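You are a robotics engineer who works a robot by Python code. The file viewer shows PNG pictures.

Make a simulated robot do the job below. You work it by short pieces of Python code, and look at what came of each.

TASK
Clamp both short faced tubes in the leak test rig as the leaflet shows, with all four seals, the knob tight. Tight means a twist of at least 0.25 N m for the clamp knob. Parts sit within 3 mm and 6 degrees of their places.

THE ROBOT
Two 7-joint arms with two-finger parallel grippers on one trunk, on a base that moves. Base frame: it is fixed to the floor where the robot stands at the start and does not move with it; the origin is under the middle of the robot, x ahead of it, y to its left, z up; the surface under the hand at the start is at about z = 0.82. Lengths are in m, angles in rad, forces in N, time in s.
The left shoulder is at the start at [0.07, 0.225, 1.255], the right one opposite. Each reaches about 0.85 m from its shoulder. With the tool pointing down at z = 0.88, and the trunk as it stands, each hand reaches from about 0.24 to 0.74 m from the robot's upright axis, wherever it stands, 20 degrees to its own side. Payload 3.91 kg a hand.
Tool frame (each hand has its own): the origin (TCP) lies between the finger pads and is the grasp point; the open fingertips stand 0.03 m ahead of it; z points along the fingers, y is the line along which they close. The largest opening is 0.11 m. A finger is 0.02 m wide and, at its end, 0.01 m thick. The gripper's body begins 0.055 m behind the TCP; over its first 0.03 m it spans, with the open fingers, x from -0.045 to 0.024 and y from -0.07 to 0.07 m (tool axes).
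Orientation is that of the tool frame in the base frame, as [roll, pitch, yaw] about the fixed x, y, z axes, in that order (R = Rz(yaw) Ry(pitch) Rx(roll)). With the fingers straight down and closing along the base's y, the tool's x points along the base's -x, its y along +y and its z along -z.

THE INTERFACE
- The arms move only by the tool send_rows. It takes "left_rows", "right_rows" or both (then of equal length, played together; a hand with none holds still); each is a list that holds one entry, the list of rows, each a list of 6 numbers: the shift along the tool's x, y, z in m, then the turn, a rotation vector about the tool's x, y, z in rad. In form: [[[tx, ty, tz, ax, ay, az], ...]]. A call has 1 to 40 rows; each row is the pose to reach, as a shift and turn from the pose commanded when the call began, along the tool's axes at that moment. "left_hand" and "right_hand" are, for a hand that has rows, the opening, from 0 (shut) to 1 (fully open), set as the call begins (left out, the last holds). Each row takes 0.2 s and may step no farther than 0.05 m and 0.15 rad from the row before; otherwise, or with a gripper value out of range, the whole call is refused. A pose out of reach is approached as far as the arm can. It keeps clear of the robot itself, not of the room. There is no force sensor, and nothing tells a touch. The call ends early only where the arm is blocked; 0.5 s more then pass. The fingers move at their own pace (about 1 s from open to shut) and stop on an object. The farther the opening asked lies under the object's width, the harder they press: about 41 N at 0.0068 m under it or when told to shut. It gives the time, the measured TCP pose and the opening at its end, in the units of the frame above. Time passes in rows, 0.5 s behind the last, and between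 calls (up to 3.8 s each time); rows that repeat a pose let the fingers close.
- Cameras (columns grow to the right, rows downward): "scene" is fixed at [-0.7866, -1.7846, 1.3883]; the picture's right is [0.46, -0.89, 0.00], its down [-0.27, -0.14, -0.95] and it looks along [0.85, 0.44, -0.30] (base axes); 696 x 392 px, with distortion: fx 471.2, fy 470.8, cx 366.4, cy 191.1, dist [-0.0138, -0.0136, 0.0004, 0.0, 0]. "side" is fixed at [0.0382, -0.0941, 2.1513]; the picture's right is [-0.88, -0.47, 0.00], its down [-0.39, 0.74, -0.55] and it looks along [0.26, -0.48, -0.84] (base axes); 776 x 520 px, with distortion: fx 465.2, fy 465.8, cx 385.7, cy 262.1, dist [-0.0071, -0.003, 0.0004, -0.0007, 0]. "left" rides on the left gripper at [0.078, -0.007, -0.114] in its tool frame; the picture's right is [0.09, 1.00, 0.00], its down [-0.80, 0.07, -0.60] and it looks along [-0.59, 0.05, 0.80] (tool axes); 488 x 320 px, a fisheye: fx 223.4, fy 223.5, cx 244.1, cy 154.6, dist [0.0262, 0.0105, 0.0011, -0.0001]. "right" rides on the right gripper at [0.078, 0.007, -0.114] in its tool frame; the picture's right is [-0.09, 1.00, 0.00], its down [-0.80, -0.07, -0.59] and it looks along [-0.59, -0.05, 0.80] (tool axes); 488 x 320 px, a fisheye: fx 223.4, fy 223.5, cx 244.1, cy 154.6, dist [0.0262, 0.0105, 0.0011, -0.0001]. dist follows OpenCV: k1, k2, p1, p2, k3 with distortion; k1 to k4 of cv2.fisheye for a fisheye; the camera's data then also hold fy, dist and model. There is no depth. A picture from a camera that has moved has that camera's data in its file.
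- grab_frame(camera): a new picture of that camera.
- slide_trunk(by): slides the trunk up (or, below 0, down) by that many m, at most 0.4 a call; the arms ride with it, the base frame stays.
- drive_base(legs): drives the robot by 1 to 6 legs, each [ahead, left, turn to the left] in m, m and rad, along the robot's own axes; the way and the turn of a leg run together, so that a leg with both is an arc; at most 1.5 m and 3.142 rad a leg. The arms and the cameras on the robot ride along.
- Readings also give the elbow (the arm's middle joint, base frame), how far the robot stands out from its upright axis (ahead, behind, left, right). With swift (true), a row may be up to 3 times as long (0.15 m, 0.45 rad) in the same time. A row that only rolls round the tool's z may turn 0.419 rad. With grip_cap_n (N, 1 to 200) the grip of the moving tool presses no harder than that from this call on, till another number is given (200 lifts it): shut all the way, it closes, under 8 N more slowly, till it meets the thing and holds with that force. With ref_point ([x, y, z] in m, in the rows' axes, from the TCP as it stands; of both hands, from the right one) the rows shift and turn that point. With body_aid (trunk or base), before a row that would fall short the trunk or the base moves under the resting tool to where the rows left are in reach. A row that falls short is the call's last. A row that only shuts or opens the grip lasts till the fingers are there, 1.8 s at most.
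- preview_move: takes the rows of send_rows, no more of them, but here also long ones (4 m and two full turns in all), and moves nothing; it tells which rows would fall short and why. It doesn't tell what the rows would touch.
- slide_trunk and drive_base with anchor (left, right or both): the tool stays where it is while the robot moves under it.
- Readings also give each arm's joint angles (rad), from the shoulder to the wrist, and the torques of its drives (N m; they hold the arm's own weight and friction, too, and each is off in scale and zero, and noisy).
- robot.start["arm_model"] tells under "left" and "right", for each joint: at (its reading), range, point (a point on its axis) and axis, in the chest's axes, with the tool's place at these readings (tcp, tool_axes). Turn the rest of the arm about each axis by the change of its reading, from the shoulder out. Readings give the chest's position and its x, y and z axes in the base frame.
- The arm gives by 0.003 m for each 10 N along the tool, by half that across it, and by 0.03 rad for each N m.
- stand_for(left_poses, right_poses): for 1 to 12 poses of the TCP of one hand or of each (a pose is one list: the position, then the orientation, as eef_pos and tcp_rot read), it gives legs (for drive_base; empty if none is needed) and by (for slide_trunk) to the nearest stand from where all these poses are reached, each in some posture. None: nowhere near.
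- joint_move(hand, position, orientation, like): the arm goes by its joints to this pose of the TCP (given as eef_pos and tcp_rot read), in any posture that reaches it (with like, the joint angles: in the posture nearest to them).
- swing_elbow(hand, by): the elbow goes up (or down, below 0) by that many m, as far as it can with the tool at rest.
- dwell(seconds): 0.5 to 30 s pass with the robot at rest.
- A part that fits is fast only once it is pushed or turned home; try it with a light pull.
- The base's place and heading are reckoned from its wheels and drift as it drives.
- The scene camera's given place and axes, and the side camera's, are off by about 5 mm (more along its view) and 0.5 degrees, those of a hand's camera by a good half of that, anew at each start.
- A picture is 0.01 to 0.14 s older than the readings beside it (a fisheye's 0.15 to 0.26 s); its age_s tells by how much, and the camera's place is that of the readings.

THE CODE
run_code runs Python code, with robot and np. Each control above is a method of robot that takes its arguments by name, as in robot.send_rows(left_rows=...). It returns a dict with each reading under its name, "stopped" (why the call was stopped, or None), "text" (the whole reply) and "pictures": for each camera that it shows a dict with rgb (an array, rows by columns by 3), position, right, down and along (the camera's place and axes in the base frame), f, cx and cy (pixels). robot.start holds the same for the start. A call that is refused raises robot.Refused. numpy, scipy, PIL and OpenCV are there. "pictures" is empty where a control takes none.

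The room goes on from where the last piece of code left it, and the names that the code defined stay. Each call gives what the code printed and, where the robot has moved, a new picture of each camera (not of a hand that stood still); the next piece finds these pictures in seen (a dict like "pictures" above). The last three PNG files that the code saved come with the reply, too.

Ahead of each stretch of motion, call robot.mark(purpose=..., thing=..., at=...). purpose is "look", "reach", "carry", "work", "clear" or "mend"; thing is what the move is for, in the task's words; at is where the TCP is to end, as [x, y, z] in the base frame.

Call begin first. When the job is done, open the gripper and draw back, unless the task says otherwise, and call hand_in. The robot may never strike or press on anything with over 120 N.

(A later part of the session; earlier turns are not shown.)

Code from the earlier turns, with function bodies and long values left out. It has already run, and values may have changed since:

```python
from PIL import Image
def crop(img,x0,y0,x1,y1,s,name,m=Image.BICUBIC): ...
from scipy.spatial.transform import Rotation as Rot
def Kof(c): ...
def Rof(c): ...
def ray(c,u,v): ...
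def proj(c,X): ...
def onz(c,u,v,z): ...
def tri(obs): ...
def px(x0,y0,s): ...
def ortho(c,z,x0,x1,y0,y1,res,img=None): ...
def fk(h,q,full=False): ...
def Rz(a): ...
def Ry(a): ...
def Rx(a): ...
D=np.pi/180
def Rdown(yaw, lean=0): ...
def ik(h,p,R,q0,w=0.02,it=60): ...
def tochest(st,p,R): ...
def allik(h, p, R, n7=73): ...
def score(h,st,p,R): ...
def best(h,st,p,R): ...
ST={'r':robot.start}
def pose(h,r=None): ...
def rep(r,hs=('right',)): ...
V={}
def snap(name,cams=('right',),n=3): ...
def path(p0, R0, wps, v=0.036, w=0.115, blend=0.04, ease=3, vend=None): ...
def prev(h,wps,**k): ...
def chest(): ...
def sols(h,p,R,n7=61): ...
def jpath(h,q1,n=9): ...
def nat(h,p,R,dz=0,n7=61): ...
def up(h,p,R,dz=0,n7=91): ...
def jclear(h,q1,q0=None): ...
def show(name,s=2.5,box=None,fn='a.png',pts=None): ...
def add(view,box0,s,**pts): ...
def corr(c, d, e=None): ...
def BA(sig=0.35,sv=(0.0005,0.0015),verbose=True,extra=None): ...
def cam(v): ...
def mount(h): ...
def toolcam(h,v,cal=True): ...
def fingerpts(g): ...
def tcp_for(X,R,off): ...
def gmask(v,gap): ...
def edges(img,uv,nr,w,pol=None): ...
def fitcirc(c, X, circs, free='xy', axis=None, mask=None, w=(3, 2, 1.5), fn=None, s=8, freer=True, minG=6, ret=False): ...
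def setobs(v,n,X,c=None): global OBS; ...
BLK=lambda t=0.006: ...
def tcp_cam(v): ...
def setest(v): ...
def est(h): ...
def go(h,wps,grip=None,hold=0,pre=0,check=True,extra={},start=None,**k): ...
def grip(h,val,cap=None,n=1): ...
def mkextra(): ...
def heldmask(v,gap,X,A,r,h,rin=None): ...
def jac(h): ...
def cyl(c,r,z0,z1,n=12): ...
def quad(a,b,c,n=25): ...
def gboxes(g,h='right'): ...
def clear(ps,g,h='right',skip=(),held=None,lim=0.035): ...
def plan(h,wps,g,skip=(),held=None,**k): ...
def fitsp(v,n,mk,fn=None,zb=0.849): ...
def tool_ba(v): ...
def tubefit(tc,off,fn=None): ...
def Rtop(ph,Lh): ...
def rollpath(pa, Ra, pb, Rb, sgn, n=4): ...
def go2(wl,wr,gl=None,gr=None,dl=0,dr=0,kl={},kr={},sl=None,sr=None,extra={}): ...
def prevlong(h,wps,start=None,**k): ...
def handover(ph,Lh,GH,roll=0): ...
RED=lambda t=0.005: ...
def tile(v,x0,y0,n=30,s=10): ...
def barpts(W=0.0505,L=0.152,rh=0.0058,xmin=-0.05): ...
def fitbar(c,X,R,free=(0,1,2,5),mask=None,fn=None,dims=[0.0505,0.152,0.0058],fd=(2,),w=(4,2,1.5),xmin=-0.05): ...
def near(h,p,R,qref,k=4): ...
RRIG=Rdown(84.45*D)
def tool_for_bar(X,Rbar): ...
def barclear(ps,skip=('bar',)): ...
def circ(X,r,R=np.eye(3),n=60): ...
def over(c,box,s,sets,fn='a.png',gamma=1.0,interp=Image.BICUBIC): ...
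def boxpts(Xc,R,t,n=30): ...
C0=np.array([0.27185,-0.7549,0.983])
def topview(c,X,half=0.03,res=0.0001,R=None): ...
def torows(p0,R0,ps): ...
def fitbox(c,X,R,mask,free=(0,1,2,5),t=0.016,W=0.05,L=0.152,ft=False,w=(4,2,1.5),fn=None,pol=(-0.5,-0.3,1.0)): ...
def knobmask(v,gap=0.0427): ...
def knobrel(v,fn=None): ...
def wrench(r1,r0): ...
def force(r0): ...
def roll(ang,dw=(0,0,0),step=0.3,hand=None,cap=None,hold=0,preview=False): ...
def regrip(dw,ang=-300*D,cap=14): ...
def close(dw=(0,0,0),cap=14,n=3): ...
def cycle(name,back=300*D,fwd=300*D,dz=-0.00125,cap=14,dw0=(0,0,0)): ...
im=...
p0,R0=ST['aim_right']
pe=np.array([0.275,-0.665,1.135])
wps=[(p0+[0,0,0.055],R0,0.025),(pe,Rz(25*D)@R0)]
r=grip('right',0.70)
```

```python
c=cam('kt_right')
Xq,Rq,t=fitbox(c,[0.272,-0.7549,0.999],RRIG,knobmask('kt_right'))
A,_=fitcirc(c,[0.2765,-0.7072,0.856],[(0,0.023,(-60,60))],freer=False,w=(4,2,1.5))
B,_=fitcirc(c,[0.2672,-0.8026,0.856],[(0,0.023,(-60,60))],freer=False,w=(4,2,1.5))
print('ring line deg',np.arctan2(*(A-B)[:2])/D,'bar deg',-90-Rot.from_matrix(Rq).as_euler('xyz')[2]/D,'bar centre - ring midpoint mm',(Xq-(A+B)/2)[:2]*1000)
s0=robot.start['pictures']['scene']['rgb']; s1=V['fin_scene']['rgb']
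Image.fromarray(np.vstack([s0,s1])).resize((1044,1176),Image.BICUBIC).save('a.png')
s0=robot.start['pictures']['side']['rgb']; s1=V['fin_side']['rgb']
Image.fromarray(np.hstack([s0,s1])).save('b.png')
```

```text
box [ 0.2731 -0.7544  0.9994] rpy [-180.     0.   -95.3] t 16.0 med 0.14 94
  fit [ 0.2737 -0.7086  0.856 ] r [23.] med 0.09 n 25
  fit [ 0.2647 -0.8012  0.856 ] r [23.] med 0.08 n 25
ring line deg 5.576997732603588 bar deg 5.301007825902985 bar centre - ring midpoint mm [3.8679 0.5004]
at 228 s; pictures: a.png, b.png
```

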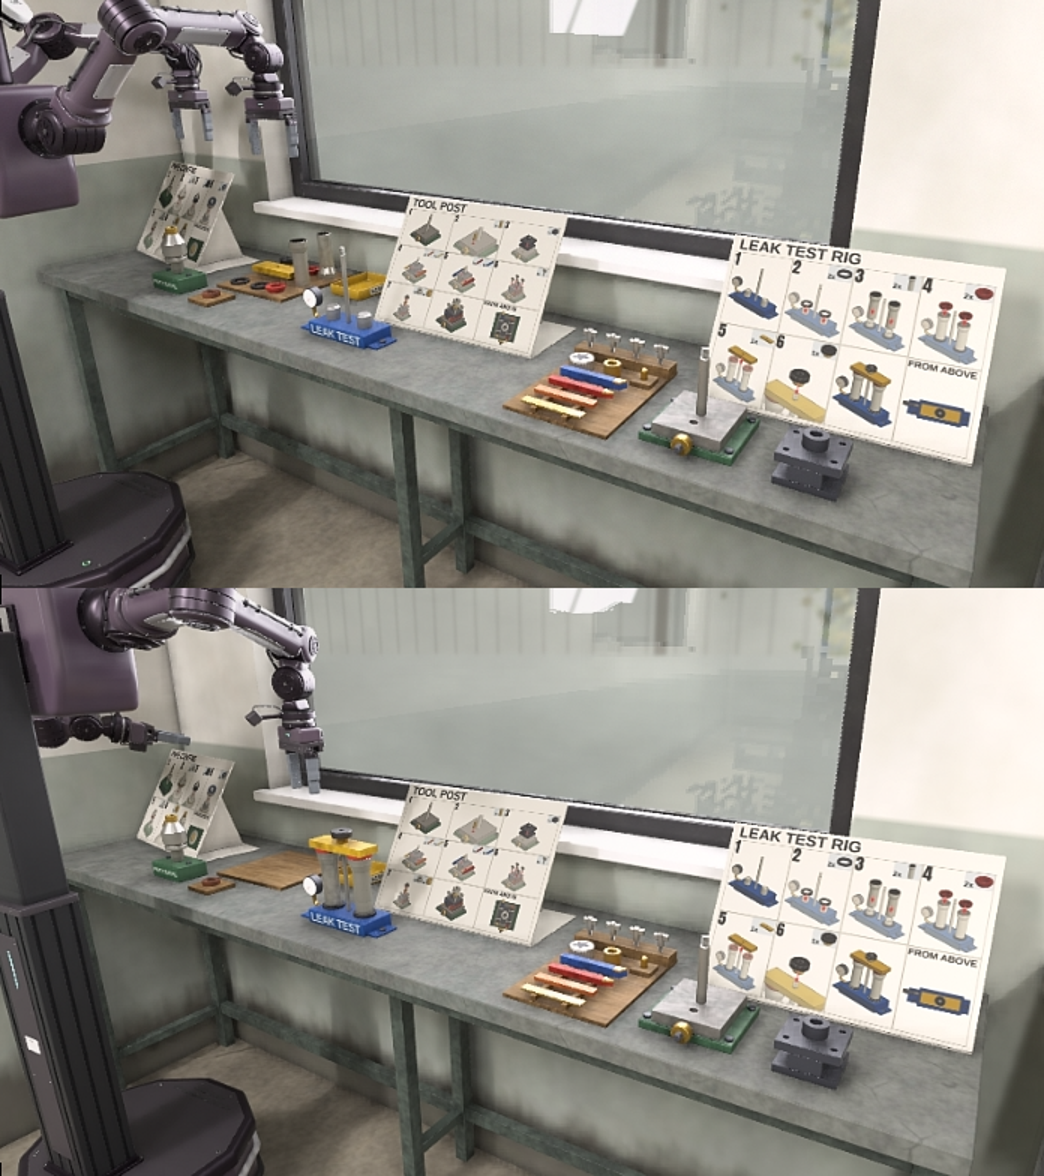

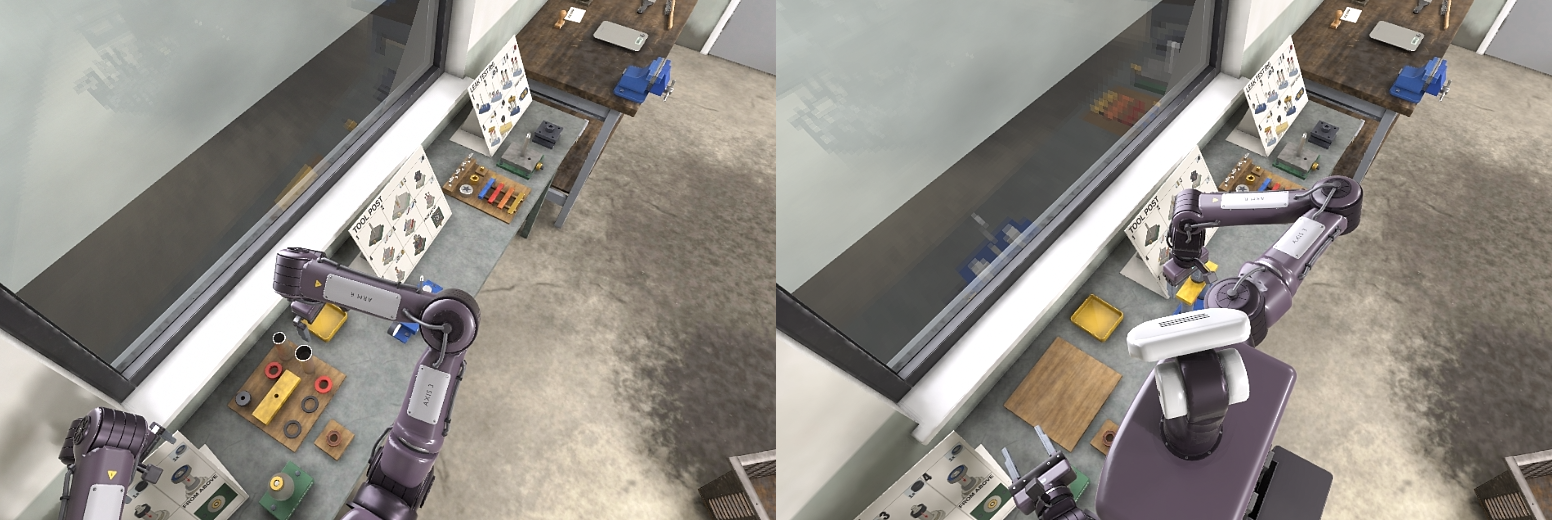

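```python
for v in ('kt_right','ks_right','ku_right'):
    c=cam(v); Xq,Rq,t=fitbox(c,[0.272,-0.7549,0.999],RRIG,knobmask(v))
    for z in (0.850,0.847):
        A,_=fitcirc(c,[0.2765,-0.7072,z],[(0,0.023,(-45,45),(0,.3,1))],freer=False,w=(4,2,1.5),ret=True)
        B,_=fitcirc(c,[0.2672,-0.8026,z],[(0,0.023,(-45,45),(0,.3,1))],freer=False,w=(4,2,1.5),ret=True)
        print(v,z,'spacing',round(np.linalg.norm(A-B)*1000,1),'line',round(np.arctan2(*(A-B)[:2])/D,2),'bar-mid mm',np.round((Xq-(A+B)/2)[:2]*1000,1))
    break
cs=dict(V['fin_scene']); cs['cx']+=0.1; cs['cy']-=3.05
sets=[(boxpts(C0,RRIG,0.016),(0,255,0))]+[(circ(C0+s*0.048*RRIG[:,0]+[0,0,z-0.983],r,n=40),(0,255,255)) for s in(-1,1) for z,r in((0.976,0.025),(0.851,0.023))]+[(circ(C0+[0,0,0.016+0.0235],0.021,n=30),(255,0,255)),(circ(C0+[0,0,0.016],0.011,n=20),(255,0,255))]
over(cs,(198,152,268,236),13,sets,interp=Image.LANCZOS)
```

```text
box [ 0.2731 -0.7544  0.9994] rpy [-180.     0.   -95.3] t 16.0 med 0.14 94
kt_right 0.85 spacing 94.3 line 5.67 bar-mid mm [2.7 0.9]
kt_right 0.847 spacing 94.9 line 5.68 bar-mid mm [2.1 1. ]
at 228 s; pictures: a.png
```

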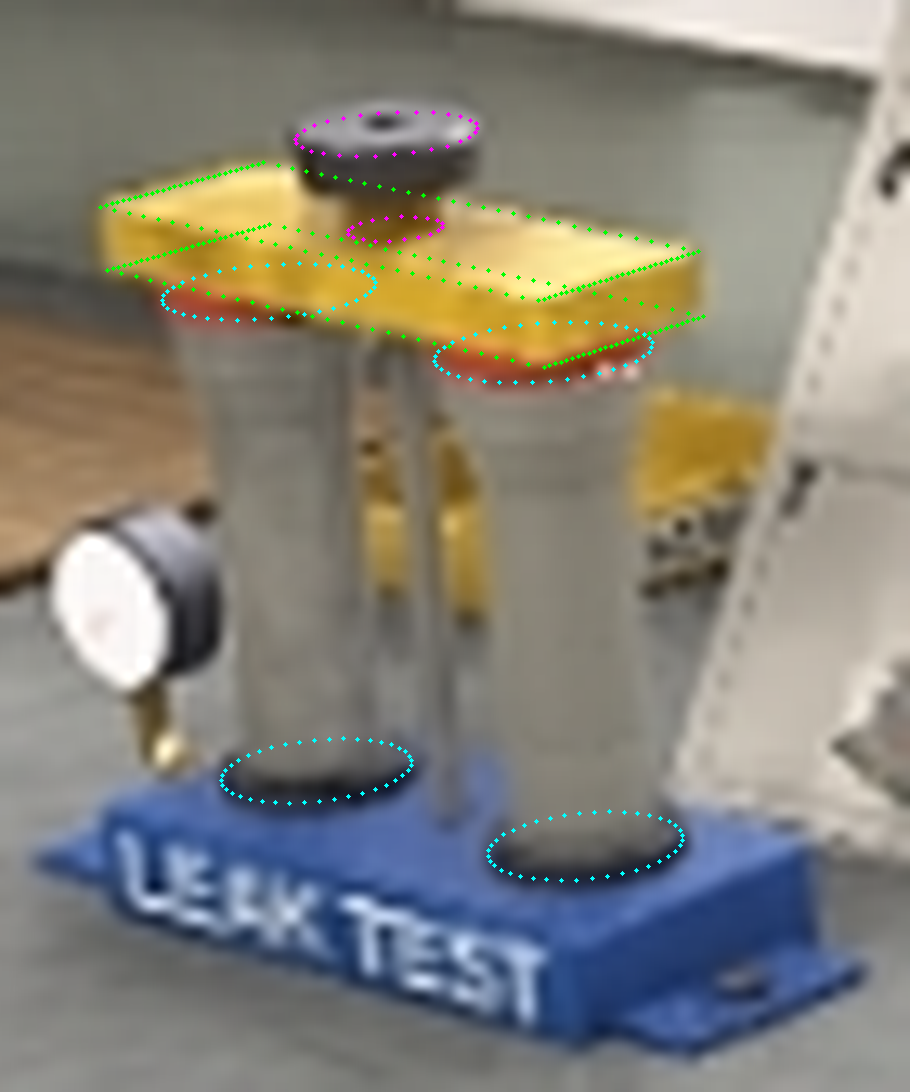

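Request:
hand_in()

```text
Handed in.
```

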